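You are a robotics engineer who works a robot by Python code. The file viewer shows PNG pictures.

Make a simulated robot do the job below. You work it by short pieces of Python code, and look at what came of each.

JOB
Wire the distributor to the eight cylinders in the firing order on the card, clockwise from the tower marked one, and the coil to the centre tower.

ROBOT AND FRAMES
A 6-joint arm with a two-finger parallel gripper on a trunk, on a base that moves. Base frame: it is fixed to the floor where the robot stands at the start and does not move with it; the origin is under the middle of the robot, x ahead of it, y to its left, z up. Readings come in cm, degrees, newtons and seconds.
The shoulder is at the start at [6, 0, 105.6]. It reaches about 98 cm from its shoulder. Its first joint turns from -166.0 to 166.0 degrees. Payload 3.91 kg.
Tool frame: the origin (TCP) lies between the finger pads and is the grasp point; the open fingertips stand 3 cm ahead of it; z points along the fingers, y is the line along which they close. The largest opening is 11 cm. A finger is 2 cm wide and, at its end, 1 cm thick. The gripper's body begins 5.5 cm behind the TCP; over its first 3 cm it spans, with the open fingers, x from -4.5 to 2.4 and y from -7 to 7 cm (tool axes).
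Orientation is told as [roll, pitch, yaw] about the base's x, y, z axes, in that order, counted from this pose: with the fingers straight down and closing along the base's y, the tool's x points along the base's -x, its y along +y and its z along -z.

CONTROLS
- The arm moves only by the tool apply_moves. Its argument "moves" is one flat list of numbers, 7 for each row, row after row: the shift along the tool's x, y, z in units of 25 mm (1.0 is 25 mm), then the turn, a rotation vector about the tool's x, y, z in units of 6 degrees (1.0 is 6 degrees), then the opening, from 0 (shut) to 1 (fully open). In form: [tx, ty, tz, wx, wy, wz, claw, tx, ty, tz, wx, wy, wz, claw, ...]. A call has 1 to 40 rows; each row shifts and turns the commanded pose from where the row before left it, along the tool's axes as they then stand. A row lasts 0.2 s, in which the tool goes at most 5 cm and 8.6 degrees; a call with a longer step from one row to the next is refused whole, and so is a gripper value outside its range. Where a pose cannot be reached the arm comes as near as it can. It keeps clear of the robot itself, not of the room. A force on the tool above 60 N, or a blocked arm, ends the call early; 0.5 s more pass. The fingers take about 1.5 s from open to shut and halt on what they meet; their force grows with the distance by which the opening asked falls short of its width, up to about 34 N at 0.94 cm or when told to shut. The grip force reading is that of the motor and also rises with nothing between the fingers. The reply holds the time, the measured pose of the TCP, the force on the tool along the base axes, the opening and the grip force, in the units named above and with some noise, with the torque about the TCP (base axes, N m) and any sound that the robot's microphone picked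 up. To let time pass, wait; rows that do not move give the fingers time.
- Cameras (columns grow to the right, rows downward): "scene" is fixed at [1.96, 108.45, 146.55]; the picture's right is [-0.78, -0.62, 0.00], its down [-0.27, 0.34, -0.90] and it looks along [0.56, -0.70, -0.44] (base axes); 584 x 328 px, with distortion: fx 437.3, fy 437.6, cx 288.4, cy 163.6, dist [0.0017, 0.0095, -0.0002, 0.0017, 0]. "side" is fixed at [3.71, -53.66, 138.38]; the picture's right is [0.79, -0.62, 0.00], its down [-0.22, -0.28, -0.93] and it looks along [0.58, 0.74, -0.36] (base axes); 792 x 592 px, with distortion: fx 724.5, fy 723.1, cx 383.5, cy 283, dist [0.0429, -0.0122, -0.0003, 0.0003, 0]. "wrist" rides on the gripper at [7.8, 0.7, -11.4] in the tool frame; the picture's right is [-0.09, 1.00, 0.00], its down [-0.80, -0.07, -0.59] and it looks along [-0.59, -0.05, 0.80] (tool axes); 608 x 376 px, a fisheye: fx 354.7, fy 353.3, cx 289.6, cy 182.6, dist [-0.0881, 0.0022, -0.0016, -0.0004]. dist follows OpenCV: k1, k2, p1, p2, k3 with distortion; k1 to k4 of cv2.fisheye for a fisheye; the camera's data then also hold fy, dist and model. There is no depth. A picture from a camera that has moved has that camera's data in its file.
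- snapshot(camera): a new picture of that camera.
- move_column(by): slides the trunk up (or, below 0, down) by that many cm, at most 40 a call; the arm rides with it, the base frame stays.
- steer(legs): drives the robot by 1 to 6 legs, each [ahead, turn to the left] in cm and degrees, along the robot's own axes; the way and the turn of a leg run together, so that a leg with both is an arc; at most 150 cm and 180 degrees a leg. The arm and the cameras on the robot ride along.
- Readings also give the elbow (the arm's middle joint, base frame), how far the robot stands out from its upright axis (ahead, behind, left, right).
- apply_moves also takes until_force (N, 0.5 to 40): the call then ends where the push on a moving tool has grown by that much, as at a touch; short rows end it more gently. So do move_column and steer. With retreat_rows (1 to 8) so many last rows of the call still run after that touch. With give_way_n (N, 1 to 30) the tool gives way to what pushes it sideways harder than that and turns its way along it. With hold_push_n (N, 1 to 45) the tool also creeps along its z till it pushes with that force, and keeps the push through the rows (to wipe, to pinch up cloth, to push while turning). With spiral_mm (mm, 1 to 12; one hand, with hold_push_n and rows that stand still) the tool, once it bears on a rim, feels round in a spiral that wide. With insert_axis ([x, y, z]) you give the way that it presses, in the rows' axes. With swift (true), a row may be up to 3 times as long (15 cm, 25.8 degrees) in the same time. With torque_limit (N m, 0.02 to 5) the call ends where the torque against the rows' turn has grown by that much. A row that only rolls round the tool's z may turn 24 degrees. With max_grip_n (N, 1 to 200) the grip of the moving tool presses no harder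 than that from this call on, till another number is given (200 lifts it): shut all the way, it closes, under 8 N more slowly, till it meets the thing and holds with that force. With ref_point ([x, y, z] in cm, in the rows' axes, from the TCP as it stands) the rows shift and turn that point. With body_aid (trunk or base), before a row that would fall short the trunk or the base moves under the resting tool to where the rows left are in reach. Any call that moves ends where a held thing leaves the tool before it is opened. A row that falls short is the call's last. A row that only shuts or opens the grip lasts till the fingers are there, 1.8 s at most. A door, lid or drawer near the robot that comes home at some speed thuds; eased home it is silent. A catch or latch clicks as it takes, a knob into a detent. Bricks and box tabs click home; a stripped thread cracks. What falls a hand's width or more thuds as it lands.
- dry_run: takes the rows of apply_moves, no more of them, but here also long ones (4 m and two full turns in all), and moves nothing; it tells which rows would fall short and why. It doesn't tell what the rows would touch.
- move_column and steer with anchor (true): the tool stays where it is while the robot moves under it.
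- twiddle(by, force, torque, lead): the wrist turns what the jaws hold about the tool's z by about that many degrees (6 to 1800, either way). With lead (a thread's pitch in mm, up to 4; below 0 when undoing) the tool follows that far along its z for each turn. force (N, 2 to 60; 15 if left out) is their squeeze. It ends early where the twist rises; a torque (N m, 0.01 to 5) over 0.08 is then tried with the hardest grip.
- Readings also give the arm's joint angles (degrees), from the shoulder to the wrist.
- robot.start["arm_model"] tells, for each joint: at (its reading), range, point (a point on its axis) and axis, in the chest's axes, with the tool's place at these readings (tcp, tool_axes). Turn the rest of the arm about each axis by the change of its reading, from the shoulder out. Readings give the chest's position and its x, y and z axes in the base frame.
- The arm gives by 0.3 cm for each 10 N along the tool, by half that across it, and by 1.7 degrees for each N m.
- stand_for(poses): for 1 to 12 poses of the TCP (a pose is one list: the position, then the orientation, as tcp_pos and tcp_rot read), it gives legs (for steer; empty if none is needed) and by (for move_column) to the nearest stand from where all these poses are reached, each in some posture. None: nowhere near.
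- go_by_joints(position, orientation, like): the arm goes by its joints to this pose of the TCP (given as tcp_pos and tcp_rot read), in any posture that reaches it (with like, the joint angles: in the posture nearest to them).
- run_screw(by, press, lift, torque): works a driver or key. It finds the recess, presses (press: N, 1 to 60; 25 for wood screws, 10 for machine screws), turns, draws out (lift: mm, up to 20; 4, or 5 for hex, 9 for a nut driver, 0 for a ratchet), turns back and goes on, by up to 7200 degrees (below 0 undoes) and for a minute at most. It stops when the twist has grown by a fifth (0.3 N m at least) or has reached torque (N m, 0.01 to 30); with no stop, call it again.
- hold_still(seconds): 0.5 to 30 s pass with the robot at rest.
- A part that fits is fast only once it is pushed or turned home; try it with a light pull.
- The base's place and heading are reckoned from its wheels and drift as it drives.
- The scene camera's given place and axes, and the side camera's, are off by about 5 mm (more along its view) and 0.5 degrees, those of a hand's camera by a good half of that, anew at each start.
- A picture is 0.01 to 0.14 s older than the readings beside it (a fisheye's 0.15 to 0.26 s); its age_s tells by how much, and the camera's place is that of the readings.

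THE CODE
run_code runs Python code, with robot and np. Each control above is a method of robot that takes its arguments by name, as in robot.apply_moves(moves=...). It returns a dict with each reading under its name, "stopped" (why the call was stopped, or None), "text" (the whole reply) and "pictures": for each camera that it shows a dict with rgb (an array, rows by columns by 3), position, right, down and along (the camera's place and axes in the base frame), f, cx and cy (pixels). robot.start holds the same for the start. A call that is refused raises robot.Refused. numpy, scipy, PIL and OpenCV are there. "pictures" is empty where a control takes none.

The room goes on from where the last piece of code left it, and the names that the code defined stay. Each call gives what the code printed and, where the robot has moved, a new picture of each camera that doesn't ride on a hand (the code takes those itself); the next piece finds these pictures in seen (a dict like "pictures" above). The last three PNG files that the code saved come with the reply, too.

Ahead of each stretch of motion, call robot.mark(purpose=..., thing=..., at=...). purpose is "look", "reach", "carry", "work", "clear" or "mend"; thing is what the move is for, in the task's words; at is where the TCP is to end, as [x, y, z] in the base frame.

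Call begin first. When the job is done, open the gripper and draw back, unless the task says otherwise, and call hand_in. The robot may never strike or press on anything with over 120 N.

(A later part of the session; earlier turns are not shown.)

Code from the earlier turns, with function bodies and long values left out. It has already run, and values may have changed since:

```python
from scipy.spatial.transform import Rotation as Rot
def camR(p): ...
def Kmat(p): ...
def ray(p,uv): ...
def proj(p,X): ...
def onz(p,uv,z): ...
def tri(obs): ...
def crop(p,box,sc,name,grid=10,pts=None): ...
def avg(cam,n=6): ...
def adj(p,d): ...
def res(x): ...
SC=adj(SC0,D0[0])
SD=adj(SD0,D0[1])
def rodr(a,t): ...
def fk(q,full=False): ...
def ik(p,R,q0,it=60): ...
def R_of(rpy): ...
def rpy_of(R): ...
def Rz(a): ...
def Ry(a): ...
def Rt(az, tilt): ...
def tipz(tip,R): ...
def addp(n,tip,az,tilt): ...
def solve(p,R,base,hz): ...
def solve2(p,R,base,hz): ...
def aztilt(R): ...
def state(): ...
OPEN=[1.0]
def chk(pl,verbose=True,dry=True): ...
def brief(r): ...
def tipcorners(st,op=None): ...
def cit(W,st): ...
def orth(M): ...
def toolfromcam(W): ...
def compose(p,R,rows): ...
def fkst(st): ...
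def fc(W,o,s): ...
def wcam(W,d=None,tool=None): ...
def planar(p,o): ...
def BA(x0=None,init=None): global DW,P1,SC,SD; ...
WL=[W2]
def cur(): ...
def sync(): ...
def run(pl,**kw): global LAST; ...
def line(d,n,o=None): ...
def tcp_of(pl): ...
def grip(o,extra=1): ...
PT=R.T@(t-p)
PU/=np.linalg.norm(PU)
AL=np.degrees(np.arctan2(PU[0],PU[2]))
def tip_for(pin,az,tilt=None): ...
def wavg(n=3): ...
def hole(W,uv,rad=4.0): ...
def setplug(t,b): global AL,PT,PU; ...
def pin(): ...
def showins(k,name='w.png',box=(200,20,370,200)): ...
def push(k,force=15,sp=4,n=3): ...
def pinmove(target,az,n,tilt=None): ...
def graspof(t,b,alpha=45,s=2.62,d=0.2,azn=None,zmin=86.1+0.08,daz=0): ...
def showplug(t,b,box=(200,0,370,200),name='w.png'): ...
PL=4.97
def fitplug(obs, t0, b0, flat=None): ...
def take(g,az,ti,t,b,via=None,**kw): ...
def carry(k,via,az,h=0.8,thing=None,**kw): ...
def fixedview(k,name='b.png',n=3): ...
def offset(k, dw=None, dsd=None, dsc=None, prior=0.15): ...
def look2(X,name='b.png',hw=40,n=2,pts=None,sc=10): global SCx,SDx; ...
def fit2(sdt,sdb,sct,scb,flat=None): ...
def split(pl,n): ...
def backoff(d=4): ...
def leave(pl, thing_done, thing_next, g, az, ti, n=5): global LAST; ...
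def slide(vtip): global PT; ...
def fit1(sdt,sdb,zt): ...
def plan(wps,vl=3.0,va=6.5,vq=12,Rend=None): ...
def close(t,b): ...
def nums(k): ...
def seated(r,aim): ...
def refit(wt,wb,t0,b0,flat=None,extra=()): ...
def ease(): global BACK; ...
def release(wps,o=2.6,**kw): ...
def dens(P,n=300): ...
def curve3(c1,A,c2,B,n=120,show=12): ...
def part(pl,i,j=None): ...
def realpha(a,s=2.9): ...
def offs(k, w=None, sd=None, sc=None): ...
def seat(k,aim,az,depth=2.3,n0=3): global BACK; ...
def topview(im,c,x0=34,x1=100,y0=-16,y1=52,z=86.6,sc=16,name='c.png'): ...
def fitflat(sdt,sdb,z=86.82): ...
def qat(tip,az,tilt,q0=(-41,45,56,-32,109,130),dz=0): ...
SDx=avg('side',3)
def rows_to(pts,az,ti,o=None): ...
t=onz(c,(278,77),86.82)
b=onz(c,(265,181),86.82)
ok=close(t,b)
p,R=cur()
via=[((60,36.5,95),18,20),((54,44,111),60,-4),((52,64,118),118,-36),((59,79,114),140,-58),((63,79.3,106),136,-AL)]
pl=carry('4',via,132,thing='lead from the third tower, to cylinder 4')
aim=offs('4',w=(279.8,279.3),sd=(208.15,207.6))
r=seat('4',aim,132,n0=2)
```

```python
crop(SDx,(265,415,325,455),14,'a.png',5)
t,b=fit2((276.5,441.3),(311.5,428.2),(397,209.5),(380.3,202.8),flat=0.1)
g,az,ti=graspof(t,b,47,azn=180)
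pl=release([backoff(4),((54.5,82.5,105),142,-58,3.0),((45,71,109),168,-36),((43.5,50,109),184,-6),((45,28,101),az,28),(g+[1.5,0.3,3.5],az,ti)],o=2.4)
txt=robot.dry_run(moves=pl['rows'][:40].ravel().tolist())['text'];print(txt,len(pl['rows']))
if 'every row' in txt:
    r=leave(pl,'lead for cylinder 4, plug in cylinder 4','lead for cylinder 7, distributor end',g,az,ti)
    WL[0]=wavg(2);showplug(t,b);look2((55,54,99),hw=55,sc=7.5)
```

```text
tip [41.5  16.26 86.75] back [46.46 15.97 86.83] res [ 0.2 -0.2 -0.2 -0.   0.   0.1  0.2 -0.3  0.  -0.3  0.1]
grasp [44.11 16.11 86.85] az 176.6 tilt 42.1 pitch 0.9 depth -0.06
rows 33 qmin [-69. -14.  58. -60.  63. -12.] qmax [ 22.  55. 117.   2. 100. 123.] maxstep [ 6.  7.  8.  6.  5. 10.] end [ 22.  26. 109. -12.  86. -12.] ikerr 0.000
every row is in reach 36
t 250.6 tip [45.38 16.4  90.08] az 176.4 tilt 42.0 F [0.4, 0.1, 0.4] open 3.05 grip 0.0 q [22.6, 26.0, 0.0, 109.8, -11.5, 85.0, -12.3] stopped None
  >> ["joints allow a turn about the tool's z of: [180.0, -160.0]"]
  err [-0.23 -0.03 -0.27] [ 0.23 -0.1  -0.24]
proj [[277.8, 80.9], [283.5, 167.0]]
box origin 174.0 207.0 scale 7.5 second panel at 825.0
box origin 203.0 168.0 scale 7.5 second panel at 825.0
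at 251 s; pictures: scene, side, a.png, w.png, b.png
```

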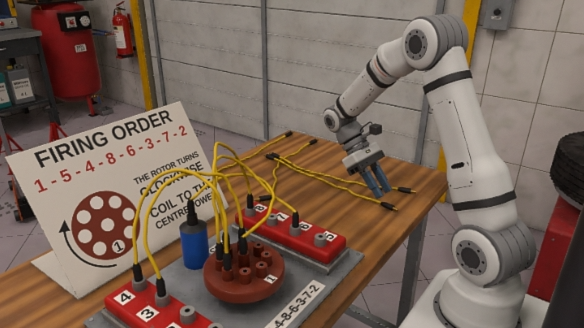

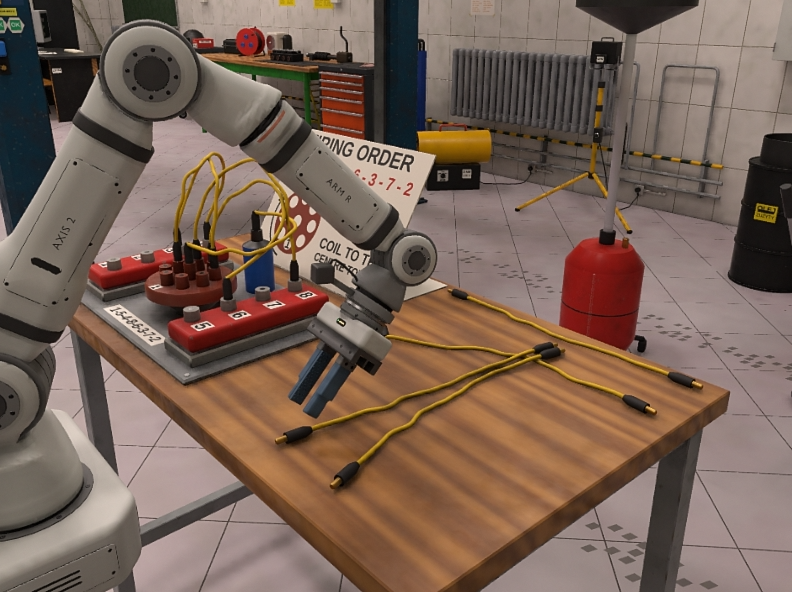

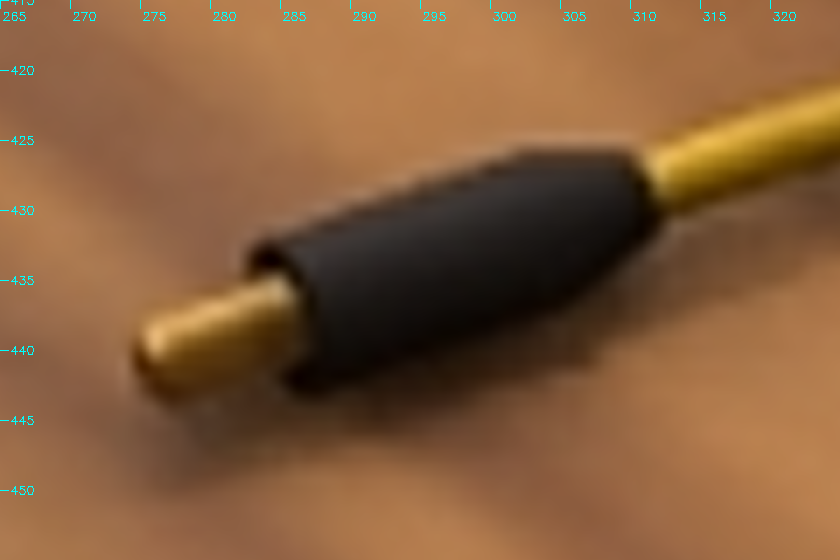

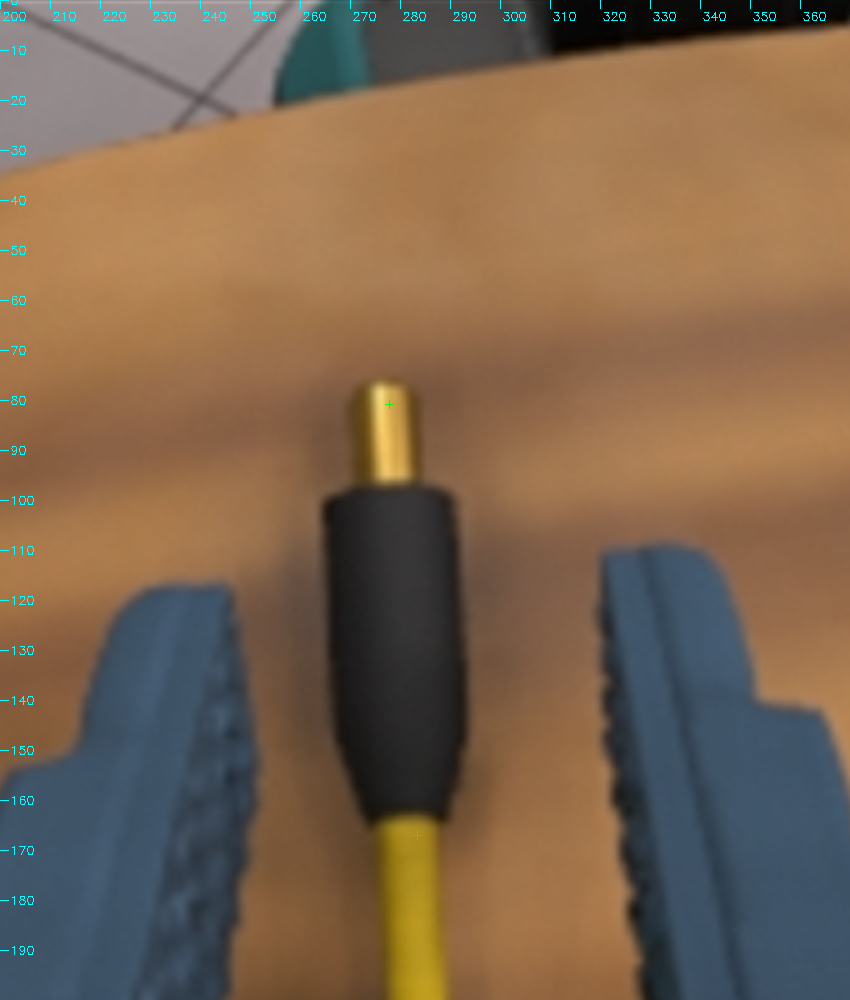

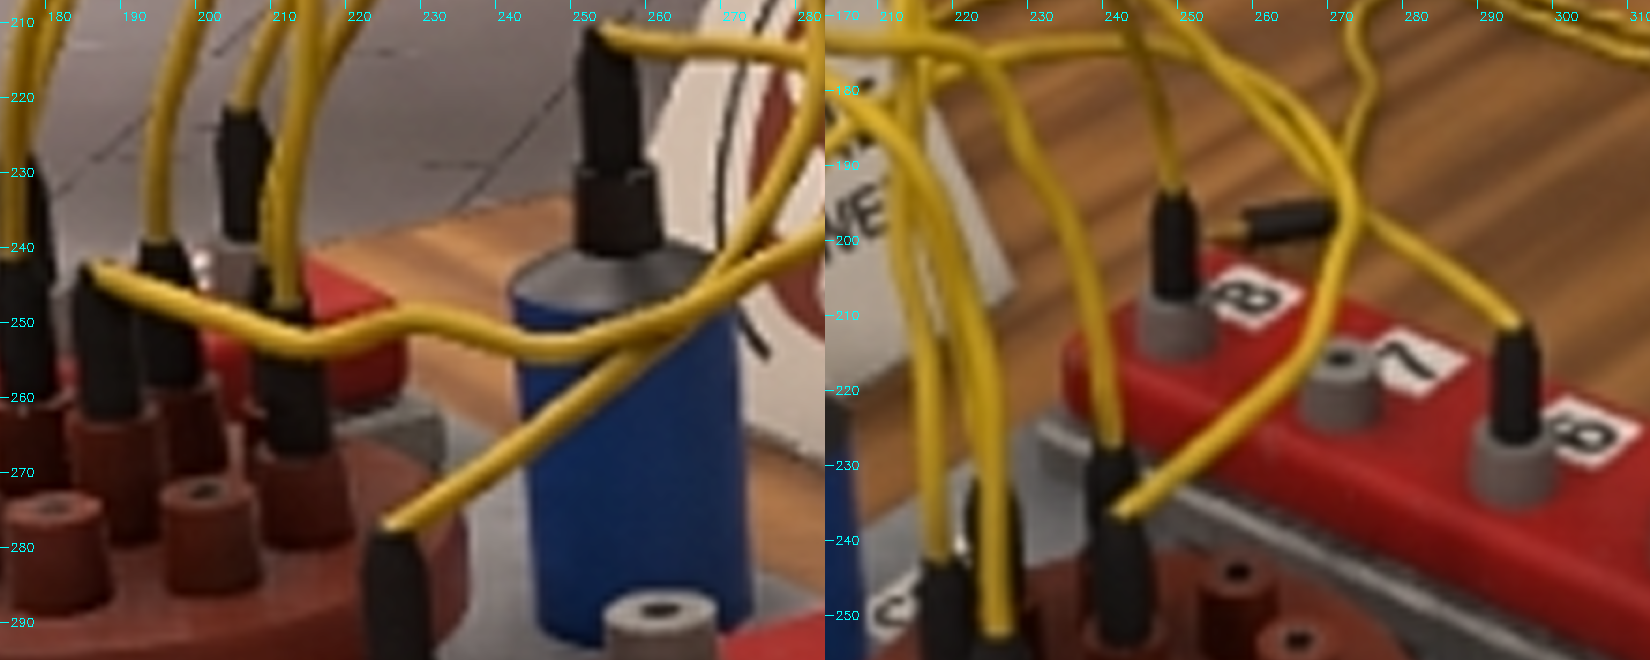

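```python
t,b=refit((276.6,77.0),(281.5,164.0),t,b,flat=0.1)
g,az,ti=graspof(t,b,48,azn=180)
print(take(g,az,ti,t,b,until_force=4))
ok=close(t,b);print(ok)
WL[0]=wavg(2);p,R=cur();showplug(p+R@PT,p+R@(PT-PL*PU))
CZ=curve3(SD,[(186.5,243),(200,249),(208,252),(214,253.2),(221,251.5),(228,249.3),(236,251),(245,253.5),(253,253),(262,250),(272,244),(282,239)],SC,[(242,236.5),(250,231),(258,224),(266,217),(270,209),(272,200),(273,194),(270,188),(265,182)],show=14)
```

```text
tip [41.31 16.22 86.85] back [46.27 15.89 86.85] off [ 0.16  0.03 -0.03] res [-0.   0.8  0.  -0.6 -0.  -0.7 -0.1  0.4  0.2 -0.1  0.4 -0.3  0.   0.6  0.1 -0.3  0.3  0.5]
grasp [43.93 16.05 86.85] az 176.2 tilt 42.1 pitch -0.1 depth -0.00
t 252.6 tip [43.84 15.9  86.93] az 176.3 tilt 41.9 F [-1.0, 0.2, -0.4] open 3.05 grip 0.0 q [23.7, 27.8, 0.0, 113.1, -12.4, 79.9, -11.9] stopped None
  >> ["joints allow a turn about the tool's z of: [180.0, -160.0]"]
  err [-0.1  -0.16  0.09] [ 0.31 -0.19  0.16]
(array([1.84, 0.16, 4.76]), array([-1.87,  0.15,  1.44]))
t 253.3 tip [43.85 15.9  86.92] az 176.3 tilt 41.9 F [-0.3, 0.6, 0.8] open 1.34 grip 34.0 q [23.7, 27.8, 0.0, 113.1, -12.4, 79.9, -11.9] stopped None
  >> ['mean force: [-0.19, 0.06, 0.28]', "joints allow a turn about the tool's z of: [180.0, -160.0]"]
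alpha 48.148518754986796
[1.86 0.02 4.75] [-1.84  0.02  1.44]
True
proj [[281.9, 79.9], [288.9, 186.1]]
len 20.6 maxgap 1.33
[[51.3, 62.5, 99.1], [51.6, 60.9, 98.9], [51.7, 59.4, 98.9], [52.1, 57.8, 98.8], [52.3, 56.2, 98.9], [52.4, 54.7, 99.1], [52.8, 53.2, 99.5], [53.4, 51.9, 100.2], [54.3, 50.6, 100.2], [55.2, 49.4, 99.9], [56.2, 48.1, 100.1], [57.5, 47.3, 100.5], [58.9, 47.0, 101.1], [60.3, 46.4, 101.5]]
at 253 s; pictures: scene, side, w.png
```

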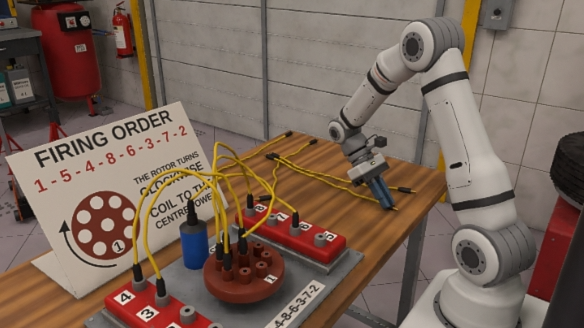

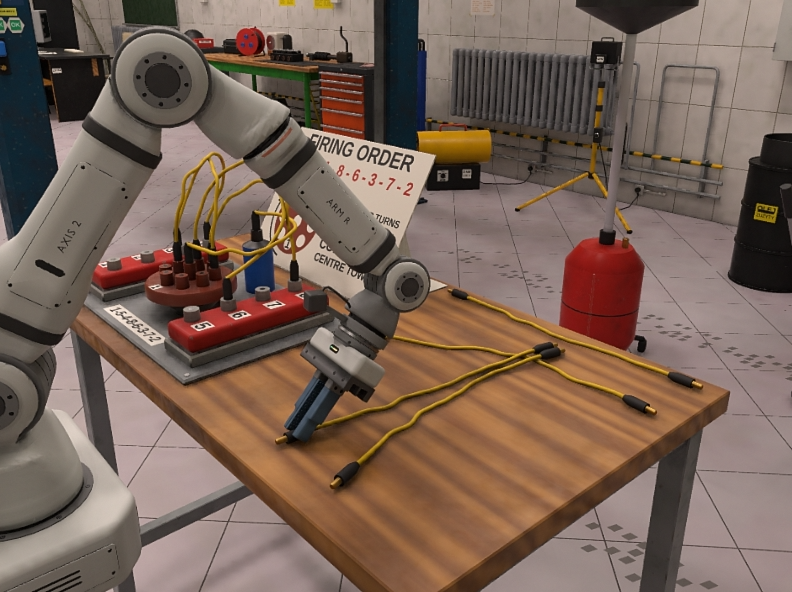

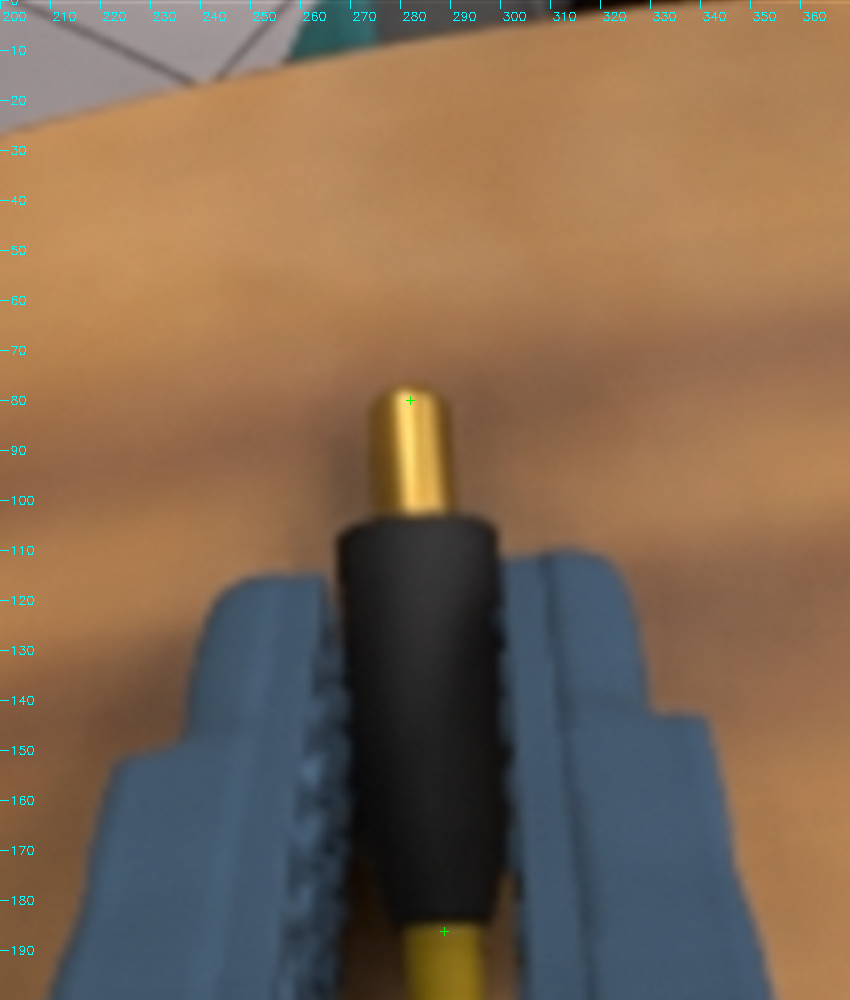

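```python
slide(77.5)
G=P1['G'];a=182
via=[((43,17.5,96),177,34),((43,24,106),179,20),((44,42,107),181,-4),((46.3,54,102.3),a,-36),(tip_for(G+[-2.6,-0.2,1.25],a),a,-AL)]
pl=carry('G',via,a,thing='lead for cylinder 7, to the seventh tower')
if 'every row' in robot.dry_run(moves=pl['rows'].ravel().tolist())['text']:
    run(pl);WL[0]=wavg(2);showins('G');fixedview('G');nums('G')
```

```text
slide 0.13
rows 25 qmin [-54. -19. 113. -76.  36. -15.] qmax [ 24.  28. 140.   0.  90. 112.] maxstep [ 7.  5.  3. 11.  7. 12.] end [-50.  -3. 138. -76.  36. 112.] ikerr 0.000
every row is in reach
t 258.7 tip [51.67 58.42 97.95] az 182.1 tilt -47.9 F [-0.3, -0.5, -0.5] open 1.34 grip 34.2 q [-50.4, -2.1, 0.0, 137.1, -76.5, 35.7, 111.8] stopped None
  >> ["joints allow a turn about the tool's z of: [60.0, -280.0]"]
  err [ 0.21  0.39 -0.33] [-0.17  0.29  0.13]
pin-socket [0.18 0.38 0.46]
[[201.36, 269.27], [201.57, 272.58]]
[[255.75, 242.97], [257.81, 244.33]]
wrist pin, hole [[281.9, 77.6], [273.1, 68.1]]
at 260 s; pictures: scene, side, w.png, b.png
```

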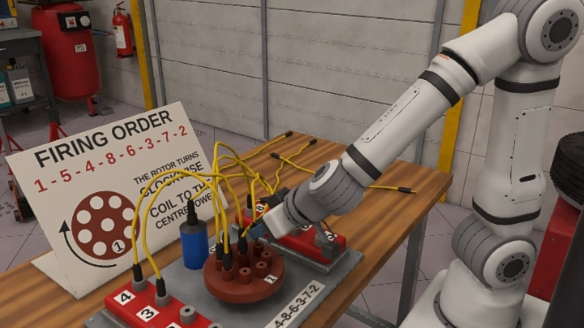

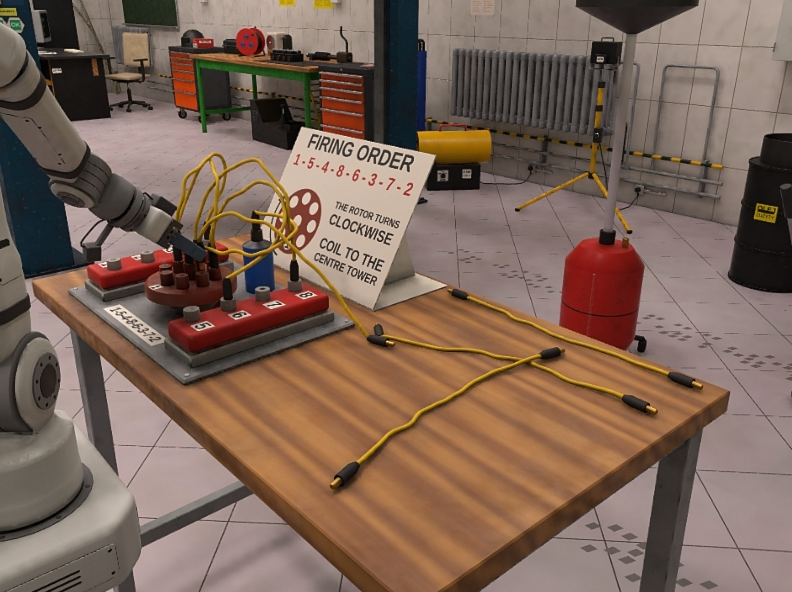

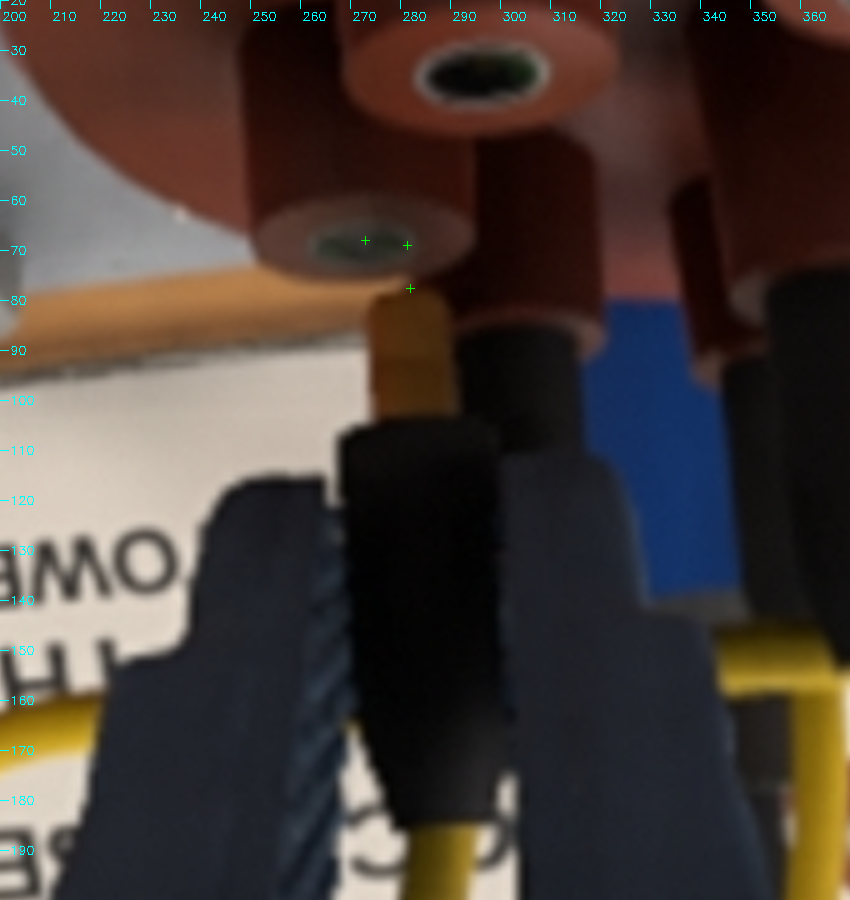

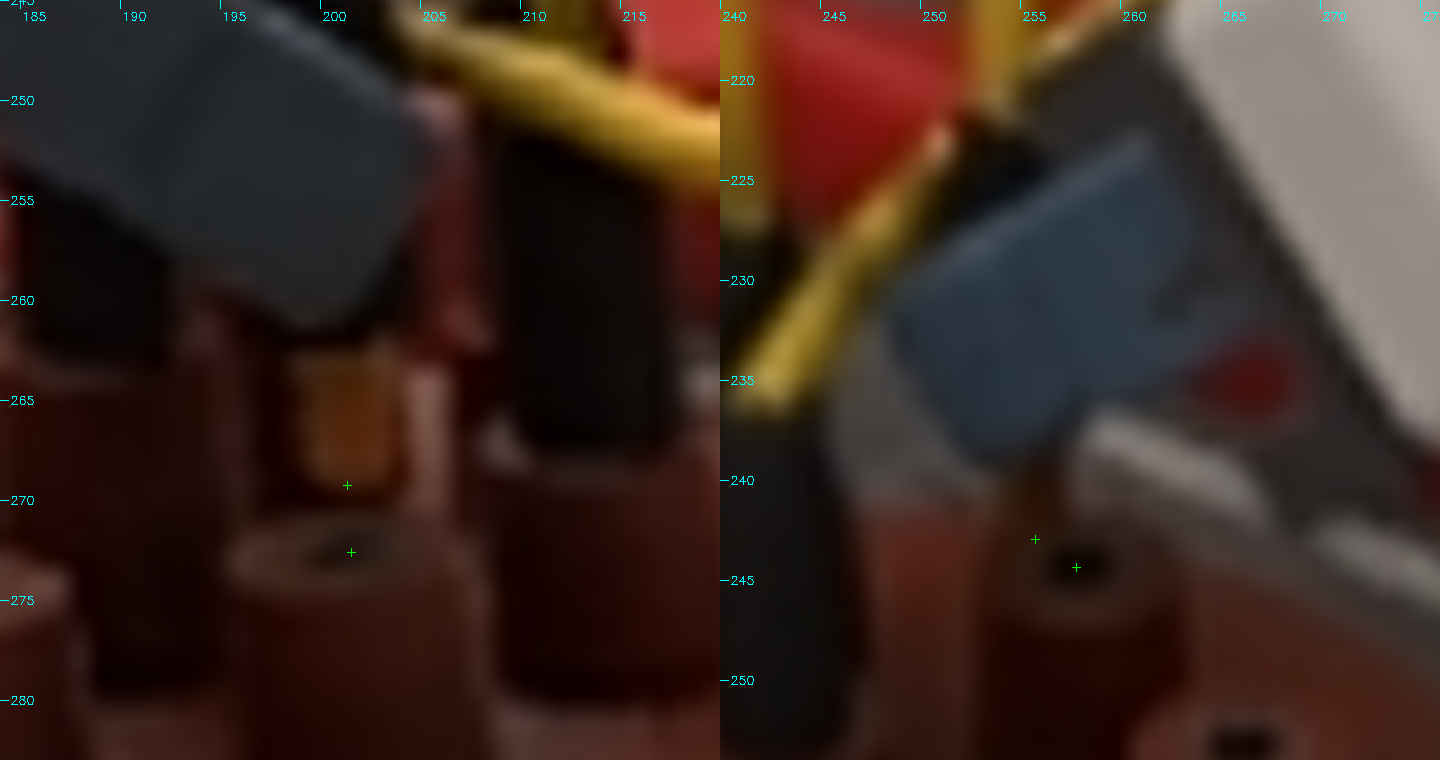

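```python
aim=offs('G',w=(281.7,272.6),sd=(201.6,201.4),sc=(255.7,257.9))
r=seat('G',aim,182,n0=3);print(seated(r,aim))
look2((70,30,87),hw=30,sc=13);crop(SDx,(150,140,420,370),4,'a.png',10);
```

```text
d [np.float64(0.2590352296723495), np.float64(0.41334064944069837), np.float64(-0.14248189003347989)]
delta [0.06 0.  ] true offset [0.24 0.38]
t 261.4 tip [51.4  57.94 97.7 ] az 182.1 tilt -47.9 F [-1.2, 0.7, -0.7] open 1.34 grip 34.1 q [-50.4, -2.6, 0.0, 137.9, -77.1, 35.7, 112.5] stopped None
  >> ["joints allow a turn about the tool's z of: [60.0, -280.0]"]
  err [-0.01 -0.09 -0.04] [-0.2   0.22  0.09]
  off [-0.03 -0.1   0.2 ]
t 263.3 tip [51.42 57.95 96.09] az 181.6 tilt -49.6 F [-2.6, -0.2, 21.8] open 1.34 grip 33.4 q [-51.2, 0.2, 0.0, 139.7, -84.6, 36.5, 122.2] stopped None
  >> ["joints allow a turn about the tool's z of: [50.0, -290.0]", 'heard: snap']
  err [-0.04 -0.06  0.84] [-0.13 -1.42 -0.44]
pin-socket [ 0.07 -0.09 -1.41]
True
box origin 357.0 317.0 scale 13 second panel at 780
box origin 249.0 170.0 scale 13 second panel at 780
at 263 s; pictures: scene, side, b.png, a.png
```

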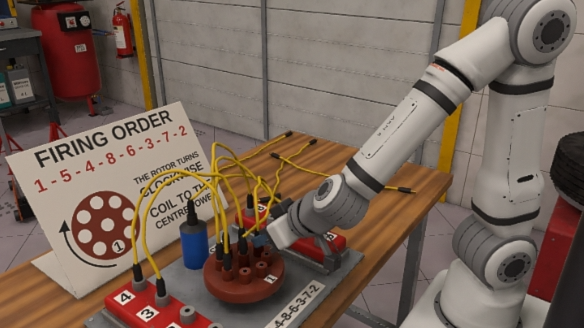

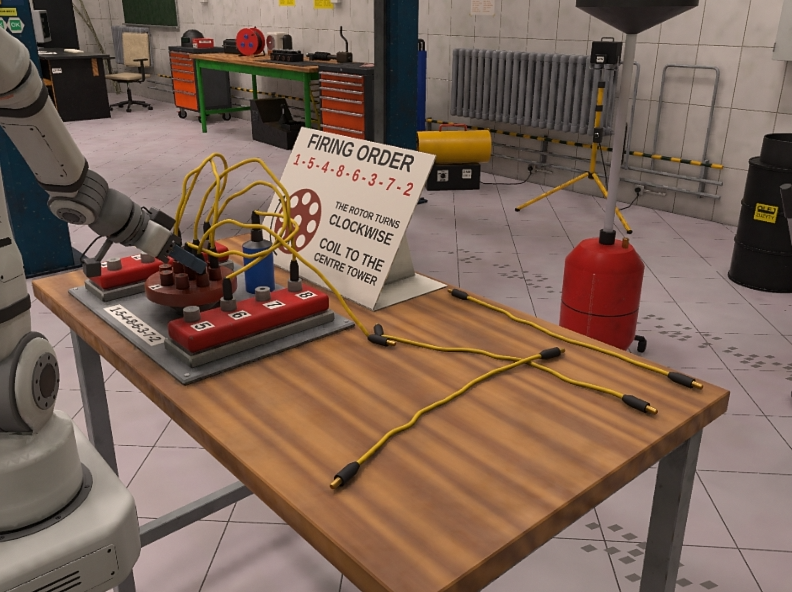

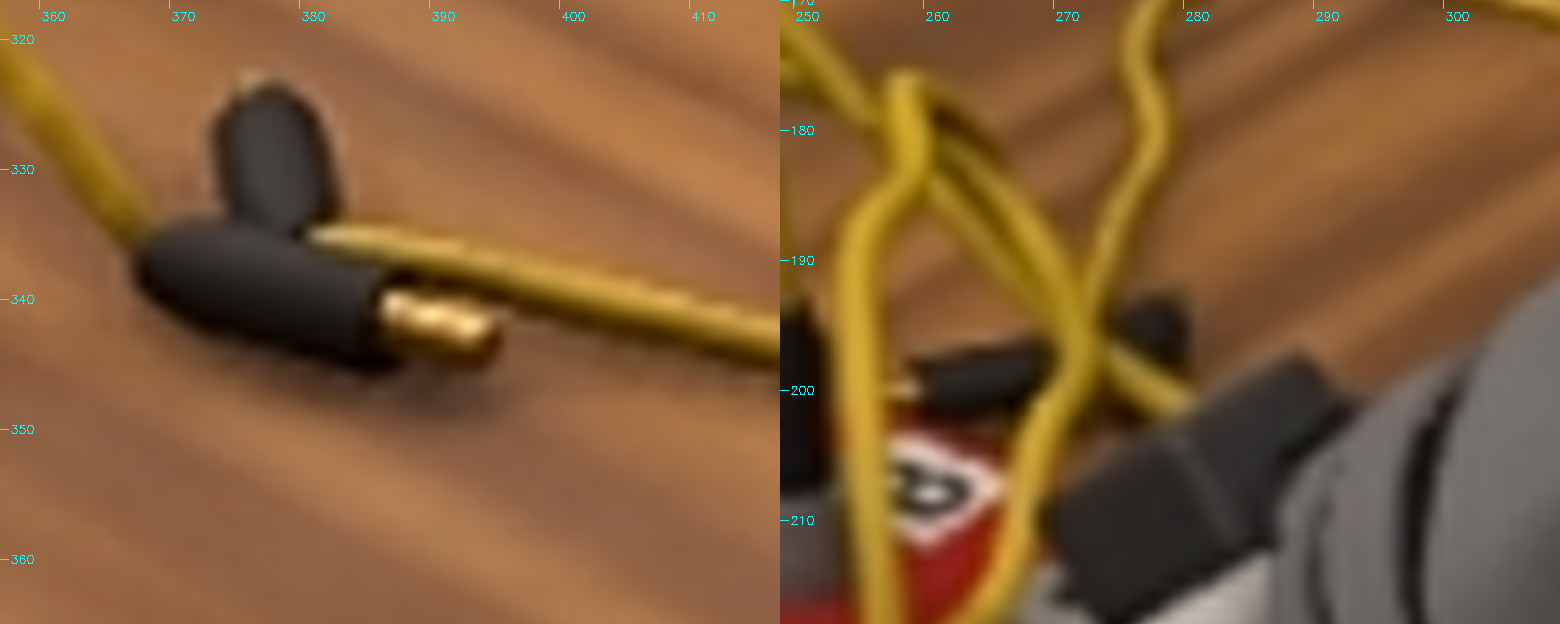

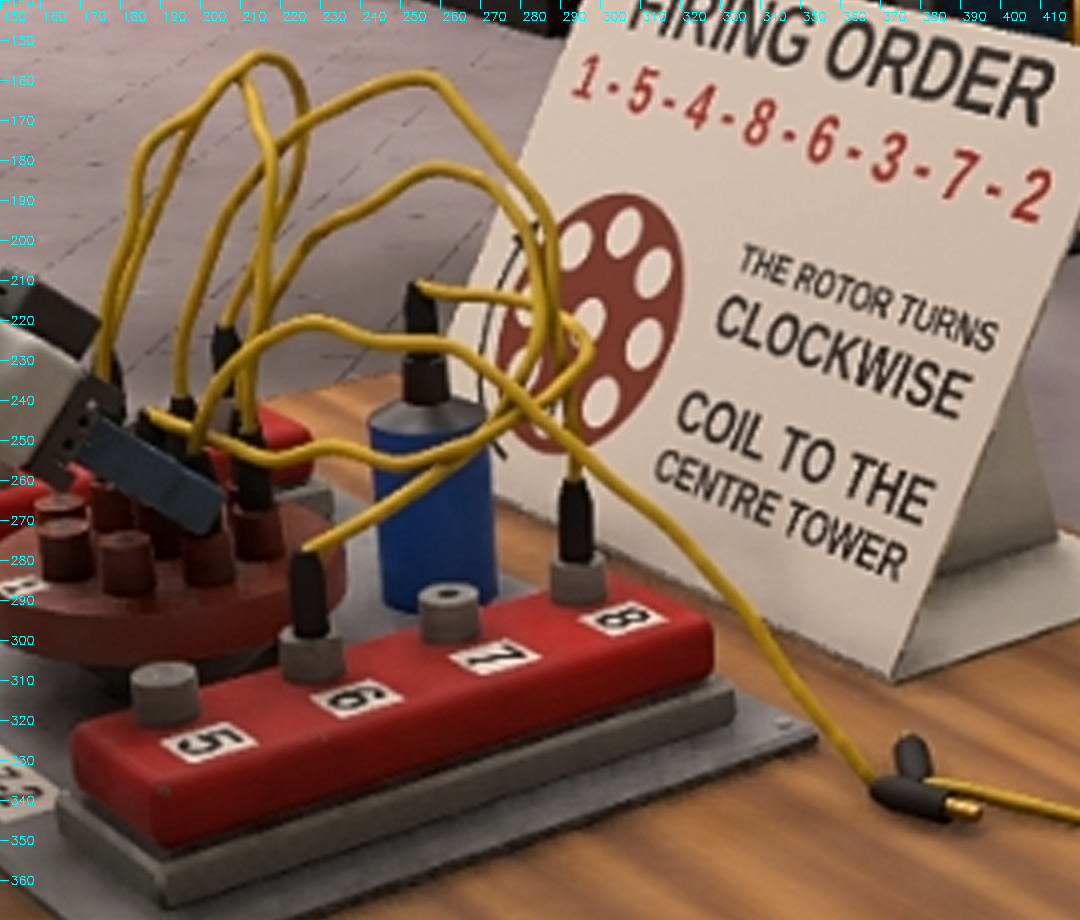

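```python
print('Y3 plug');ty,by=fit2((376.5,324),(380,335.5),(255.5,200),(271.5,197.5),flat=0.1)
print('Y3 cable',[onz(SD,p,86.5).round(2).tolist() for p in ((383,335.5),(390,336.5),(400,339.3),(417,343.5))])
t,b=fitflat((394.6,343.1),(367.6,337.4))
print(proj(SC,[t,b]))
g,az,ti=graspof(t,b,56,azn=300)
print(qat(g,az,ti,q0=(10,25,115,-20,30,-110)))
print(qat(P1['7']+[0,0,2.6],270,-56,q0=(10,25,115,60,90,-110)))
```

```text
Y3 plug
tip [72.88 36.58 86.83] back [70.34 32.31 86.91] res [ 0.1 -0.2  0.1  0.4 -1.2  1.   1.  -0.2  0.   0.5  0.1]
Y3 cable [[71.31, 32.8, 86.5], [71.99, 31.78, 86.5], [72.62, 29.93, 86.5], [73.8, 27.01, 86.5]]
tip [70.61 28.8  86.8 ] back [68.46 33.28 86.83] res [ 0.2  0.2 -0.2 -0.2  0.  -0.   0.3]
[[279.75 192.42]
 [275.09 201.3 ]]
grasp [69.48 31.17 86.73] az 295.7 tilt 33.6 pitch 0.4 depth 0.08
(array([-10.,  28., 109., -49.,  45., -68.]), np.float64(0.0))
(array([   9.,   17.,  121.,   61.,   70., -135.]), np.float64(0.0))
at 263 s; pictures: none, as the robot has not moved
```

```python
g,az,ti=graspof(t,b,65,azn=300)
u=(t-b)/PL;u[2]=0;nl=np.array([-u[1],u[0],0])   # nl: toward the neighbour
ge=g+u*2.9-nl*0.7
pl=release([backoff(4),((46,54,106),192,-34,2.6),((50,38,108),235,-4),((64,27,98),285,20),(ge+[-0.5,0.3,3.2],az,ti)],o=2.3)
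txt=robot.dry_run(moves=pl['rows'][:40].ravel().tolist())['text'];print(txt,len(pl['rows']),nl)
if 'every row' in txt:
    r=leave(pl,'lead for cylinder 7, plug in the seventh tower','lead for cylinder 7, free end',g,az,ti)
    WL[0]=wavg(2);showplug(t,b,(180,40,390,240));look2((70,30,87),hw=30,sc=13)
```

```text
grasp [69.48 31.17 86.62] az 295.7 tilt 24.6 pitch 0.4 depth 0.20
rows 31 qmin [-56. -21. 106. -85.  36. -91.] qmax [  0.  24. 140.   6.  75. 122.] maxstep [ 5.  5.  2.  9.  5. 12.] end [ -3.  24. 106. -33.  46. -88.] ikerr 0.000
every row is in reach 34 [0.9  0.43 0.  ]
t 271.0 tip [69.46 28.31 89.96] az 295.4 tilt 24.9 F [-0.3, 0.5, -0.1] open 2.56 grip 0.1 q [-3.2, 23.6, 0.0, 106.4, -33.2, 45.5, -88.0] stopped None
  >> ["joints allow a turn about the tool's z of: [260.0, -80.0]"]
  err [-0.16 -0.23  0.14] [-0.09 -0.33 -0.25]
proj [[264.6, 129.4], [273.1, 218.4]]
box origin 357.0 317.0 scale 13 second panel at 780
box origin 249.0 170.0 scale 13 second panel at 780
at 271 s; pictures: scene, side, w.png, b.png
```

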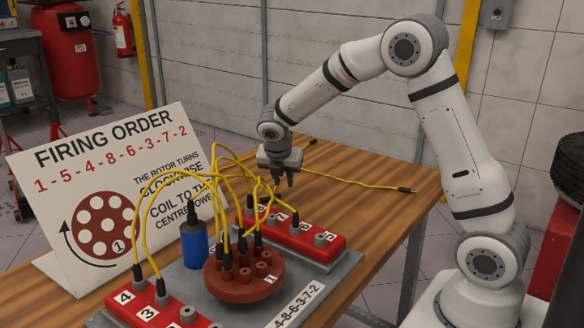

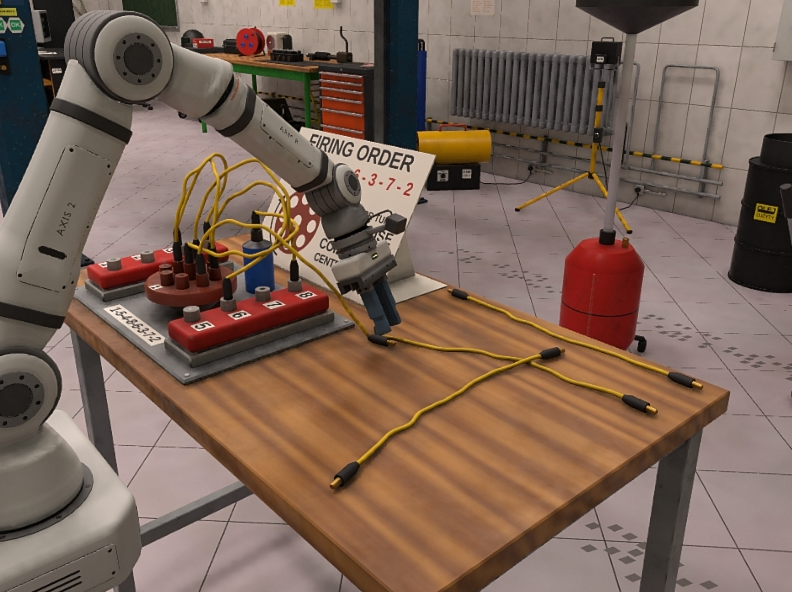

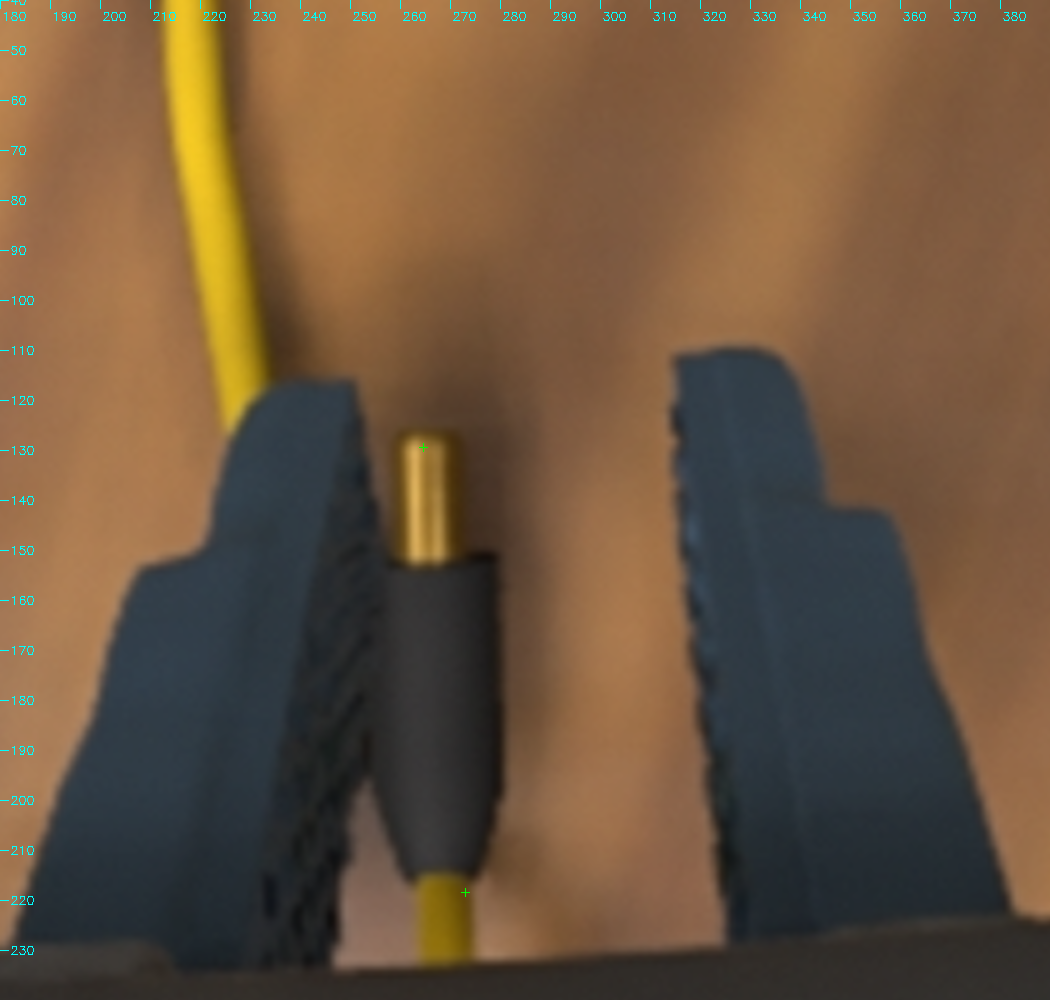

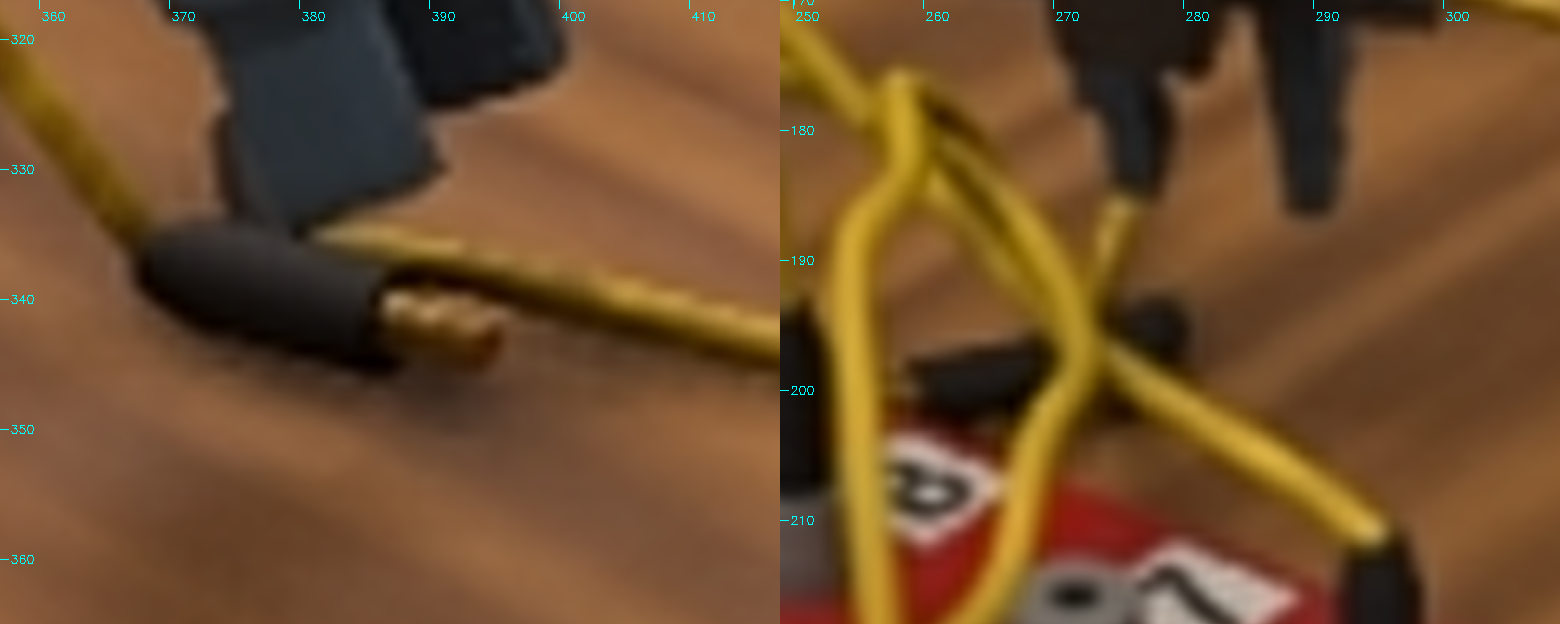

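```python
t,b=refit((265,126),(269,215.5),t,b,flat=0.1)
c=wcam(WL[0]);u=(t-b)/PL;u[2]=0;u/=np.linalg.norm(u);nl=np.array([-u[1],u[0],0])
for p in ((218,50),(220,70),(225,100),(229,120)):
    X=onz(c,p,86.45);print(X,'s %.2f lat %.2f'%((t-X)@u,(X-t)@nl))
for X in (onz(SD,(380,335.5),86.82),onz(SD,(383,335.5),86.75),onz(SD,(390,336.5),86.6),onz(SD,(400,339.3),86.5)): print(X,'s %.2f lat %.2f'%((t-X)@u,(X-t)@nl))
print(np.degrees(np.arctan2(u[1],u[0]))%360)
```

```text
tip [70.65 28.63 86.83] back [68.73 33.21 86.82] off [-0.15  0.11 -0.  ] res [-0.   0.1  0.1 -0.1 -0.1  0.5  0.5 -0.5 -0.  -0.6  0.4 -0.   0.   0.6]
[74.74 25.48 86.45] s -4.49 lat 2.55
[74.19 26.54 86.45] s -3.29 lat 2.46
[73.3  28.05 86.45] s -1.56 lat 2.22
[72.69 29.03 86.45] s -0.42 lat 2.03
[70.51 32.57 86.82] s 3.69 lat 1.39
[70.99 32.38 86.75] s 3.33 lat 1.76
[71.86 31.61 86.6 ] s 2.29 lat 2.27
[72.62 29.93 86.5 ] s 0.44 lat 2.31
292.7447725471608
at 271 s; pictures: none, as the robot has not moved
```

```python
def rows_via(wps,o=None):
    pp,RR=cur();rows=[];out=[];o=OPEN[0] if o is None else o/11
    for tip,az,ti in wps:
        R=Rt(az,ti);p=np.array(tip)-3*R[:,2];rows.append(np.r_[RR.T@(p-pp)/2.5,np.degrees(Rot.from_matrix(RR.T@R).as_rotvec())/6,o]);pp,RR=p,R;out.append((p,R))
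    return dict(rows=np.array(rows),poses=out,az=az,o=o)
az0=292.7;ti=25;Pv=t-u*4.2;Pv[2]=86.66
def at(d,s,lat,h=0):
    return (Pv+Rz(d)@(u*(4.2-s)+nl*lat)+[0,0,h],az0+d,ti)
wps=[at(1,-0.2,-0.9,2.3),at(0,-0.2,-0.75,1.3),at(0,-0.2,-0.75,0.5),at(0,-0.2,-0.75,0.05)]+[at(d,-0.2,-0.75) for d in (-4,-11,-19,-27,-33,-36)]+[at(-36,-0.1,-0.2),at(-36,0,0),at(-36,0,0)]
pl=rows_via(wps);chk(pl)
robot.mark(purpose='reach',thing='lead for cylinder 7, free end',at=pl['poses'][-1][0].tolist())
r=run(pl,until_force=5)
t2=Pv+Rz(-36)@u*4.2;t2[2]=86.82;b2=t2-Rz(-36)@u*PL
WL[0]=wavg(2);showplug(t2,b2,(180,40,390,240));look2((69,30,87),hw=30,sc=13)
```

```text
rows 13 qmin [ -4.  24.  98. -35.  44. -88.] qmax [ -3.  32. 106. -27.  61. -56.] maxstep [0. 2. 2. 2. 4. 6.] end [ -4.  32.  98. -27.  61. -56.] ikerr 0.000
every row is in reach
t 273.3 tip [70.05 28.13 86.99] az 291.5 tilt 24.9 F [-1.0, -0.8, 2.2] open 2.55 grip 0.0 q [-3.2, 27.4, 0.0, 105.7, -34.9, 44.2, -82.0] stopped stopped in row 6: the force on the tool changed by as much as was asked; the commanded pose now lies on the row's line, as far along as the tool got
  >> ["joints allow a turn about the tool's z of: [250.0, -90.0]", "stopped in row 6: the force on the tool changed by as much as was asked; the commanded pose now lies on the row's line, as far along as the tool got"]
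proj [[325.6, 150.5], [271.2, 239.5]]
box origin 352.0 318.0 scale 13 second panel at 780
box origin 251.0 171.0 scale 13 second panel at 780
at 274 s; pictures: scene, side, w.png, b.png
```

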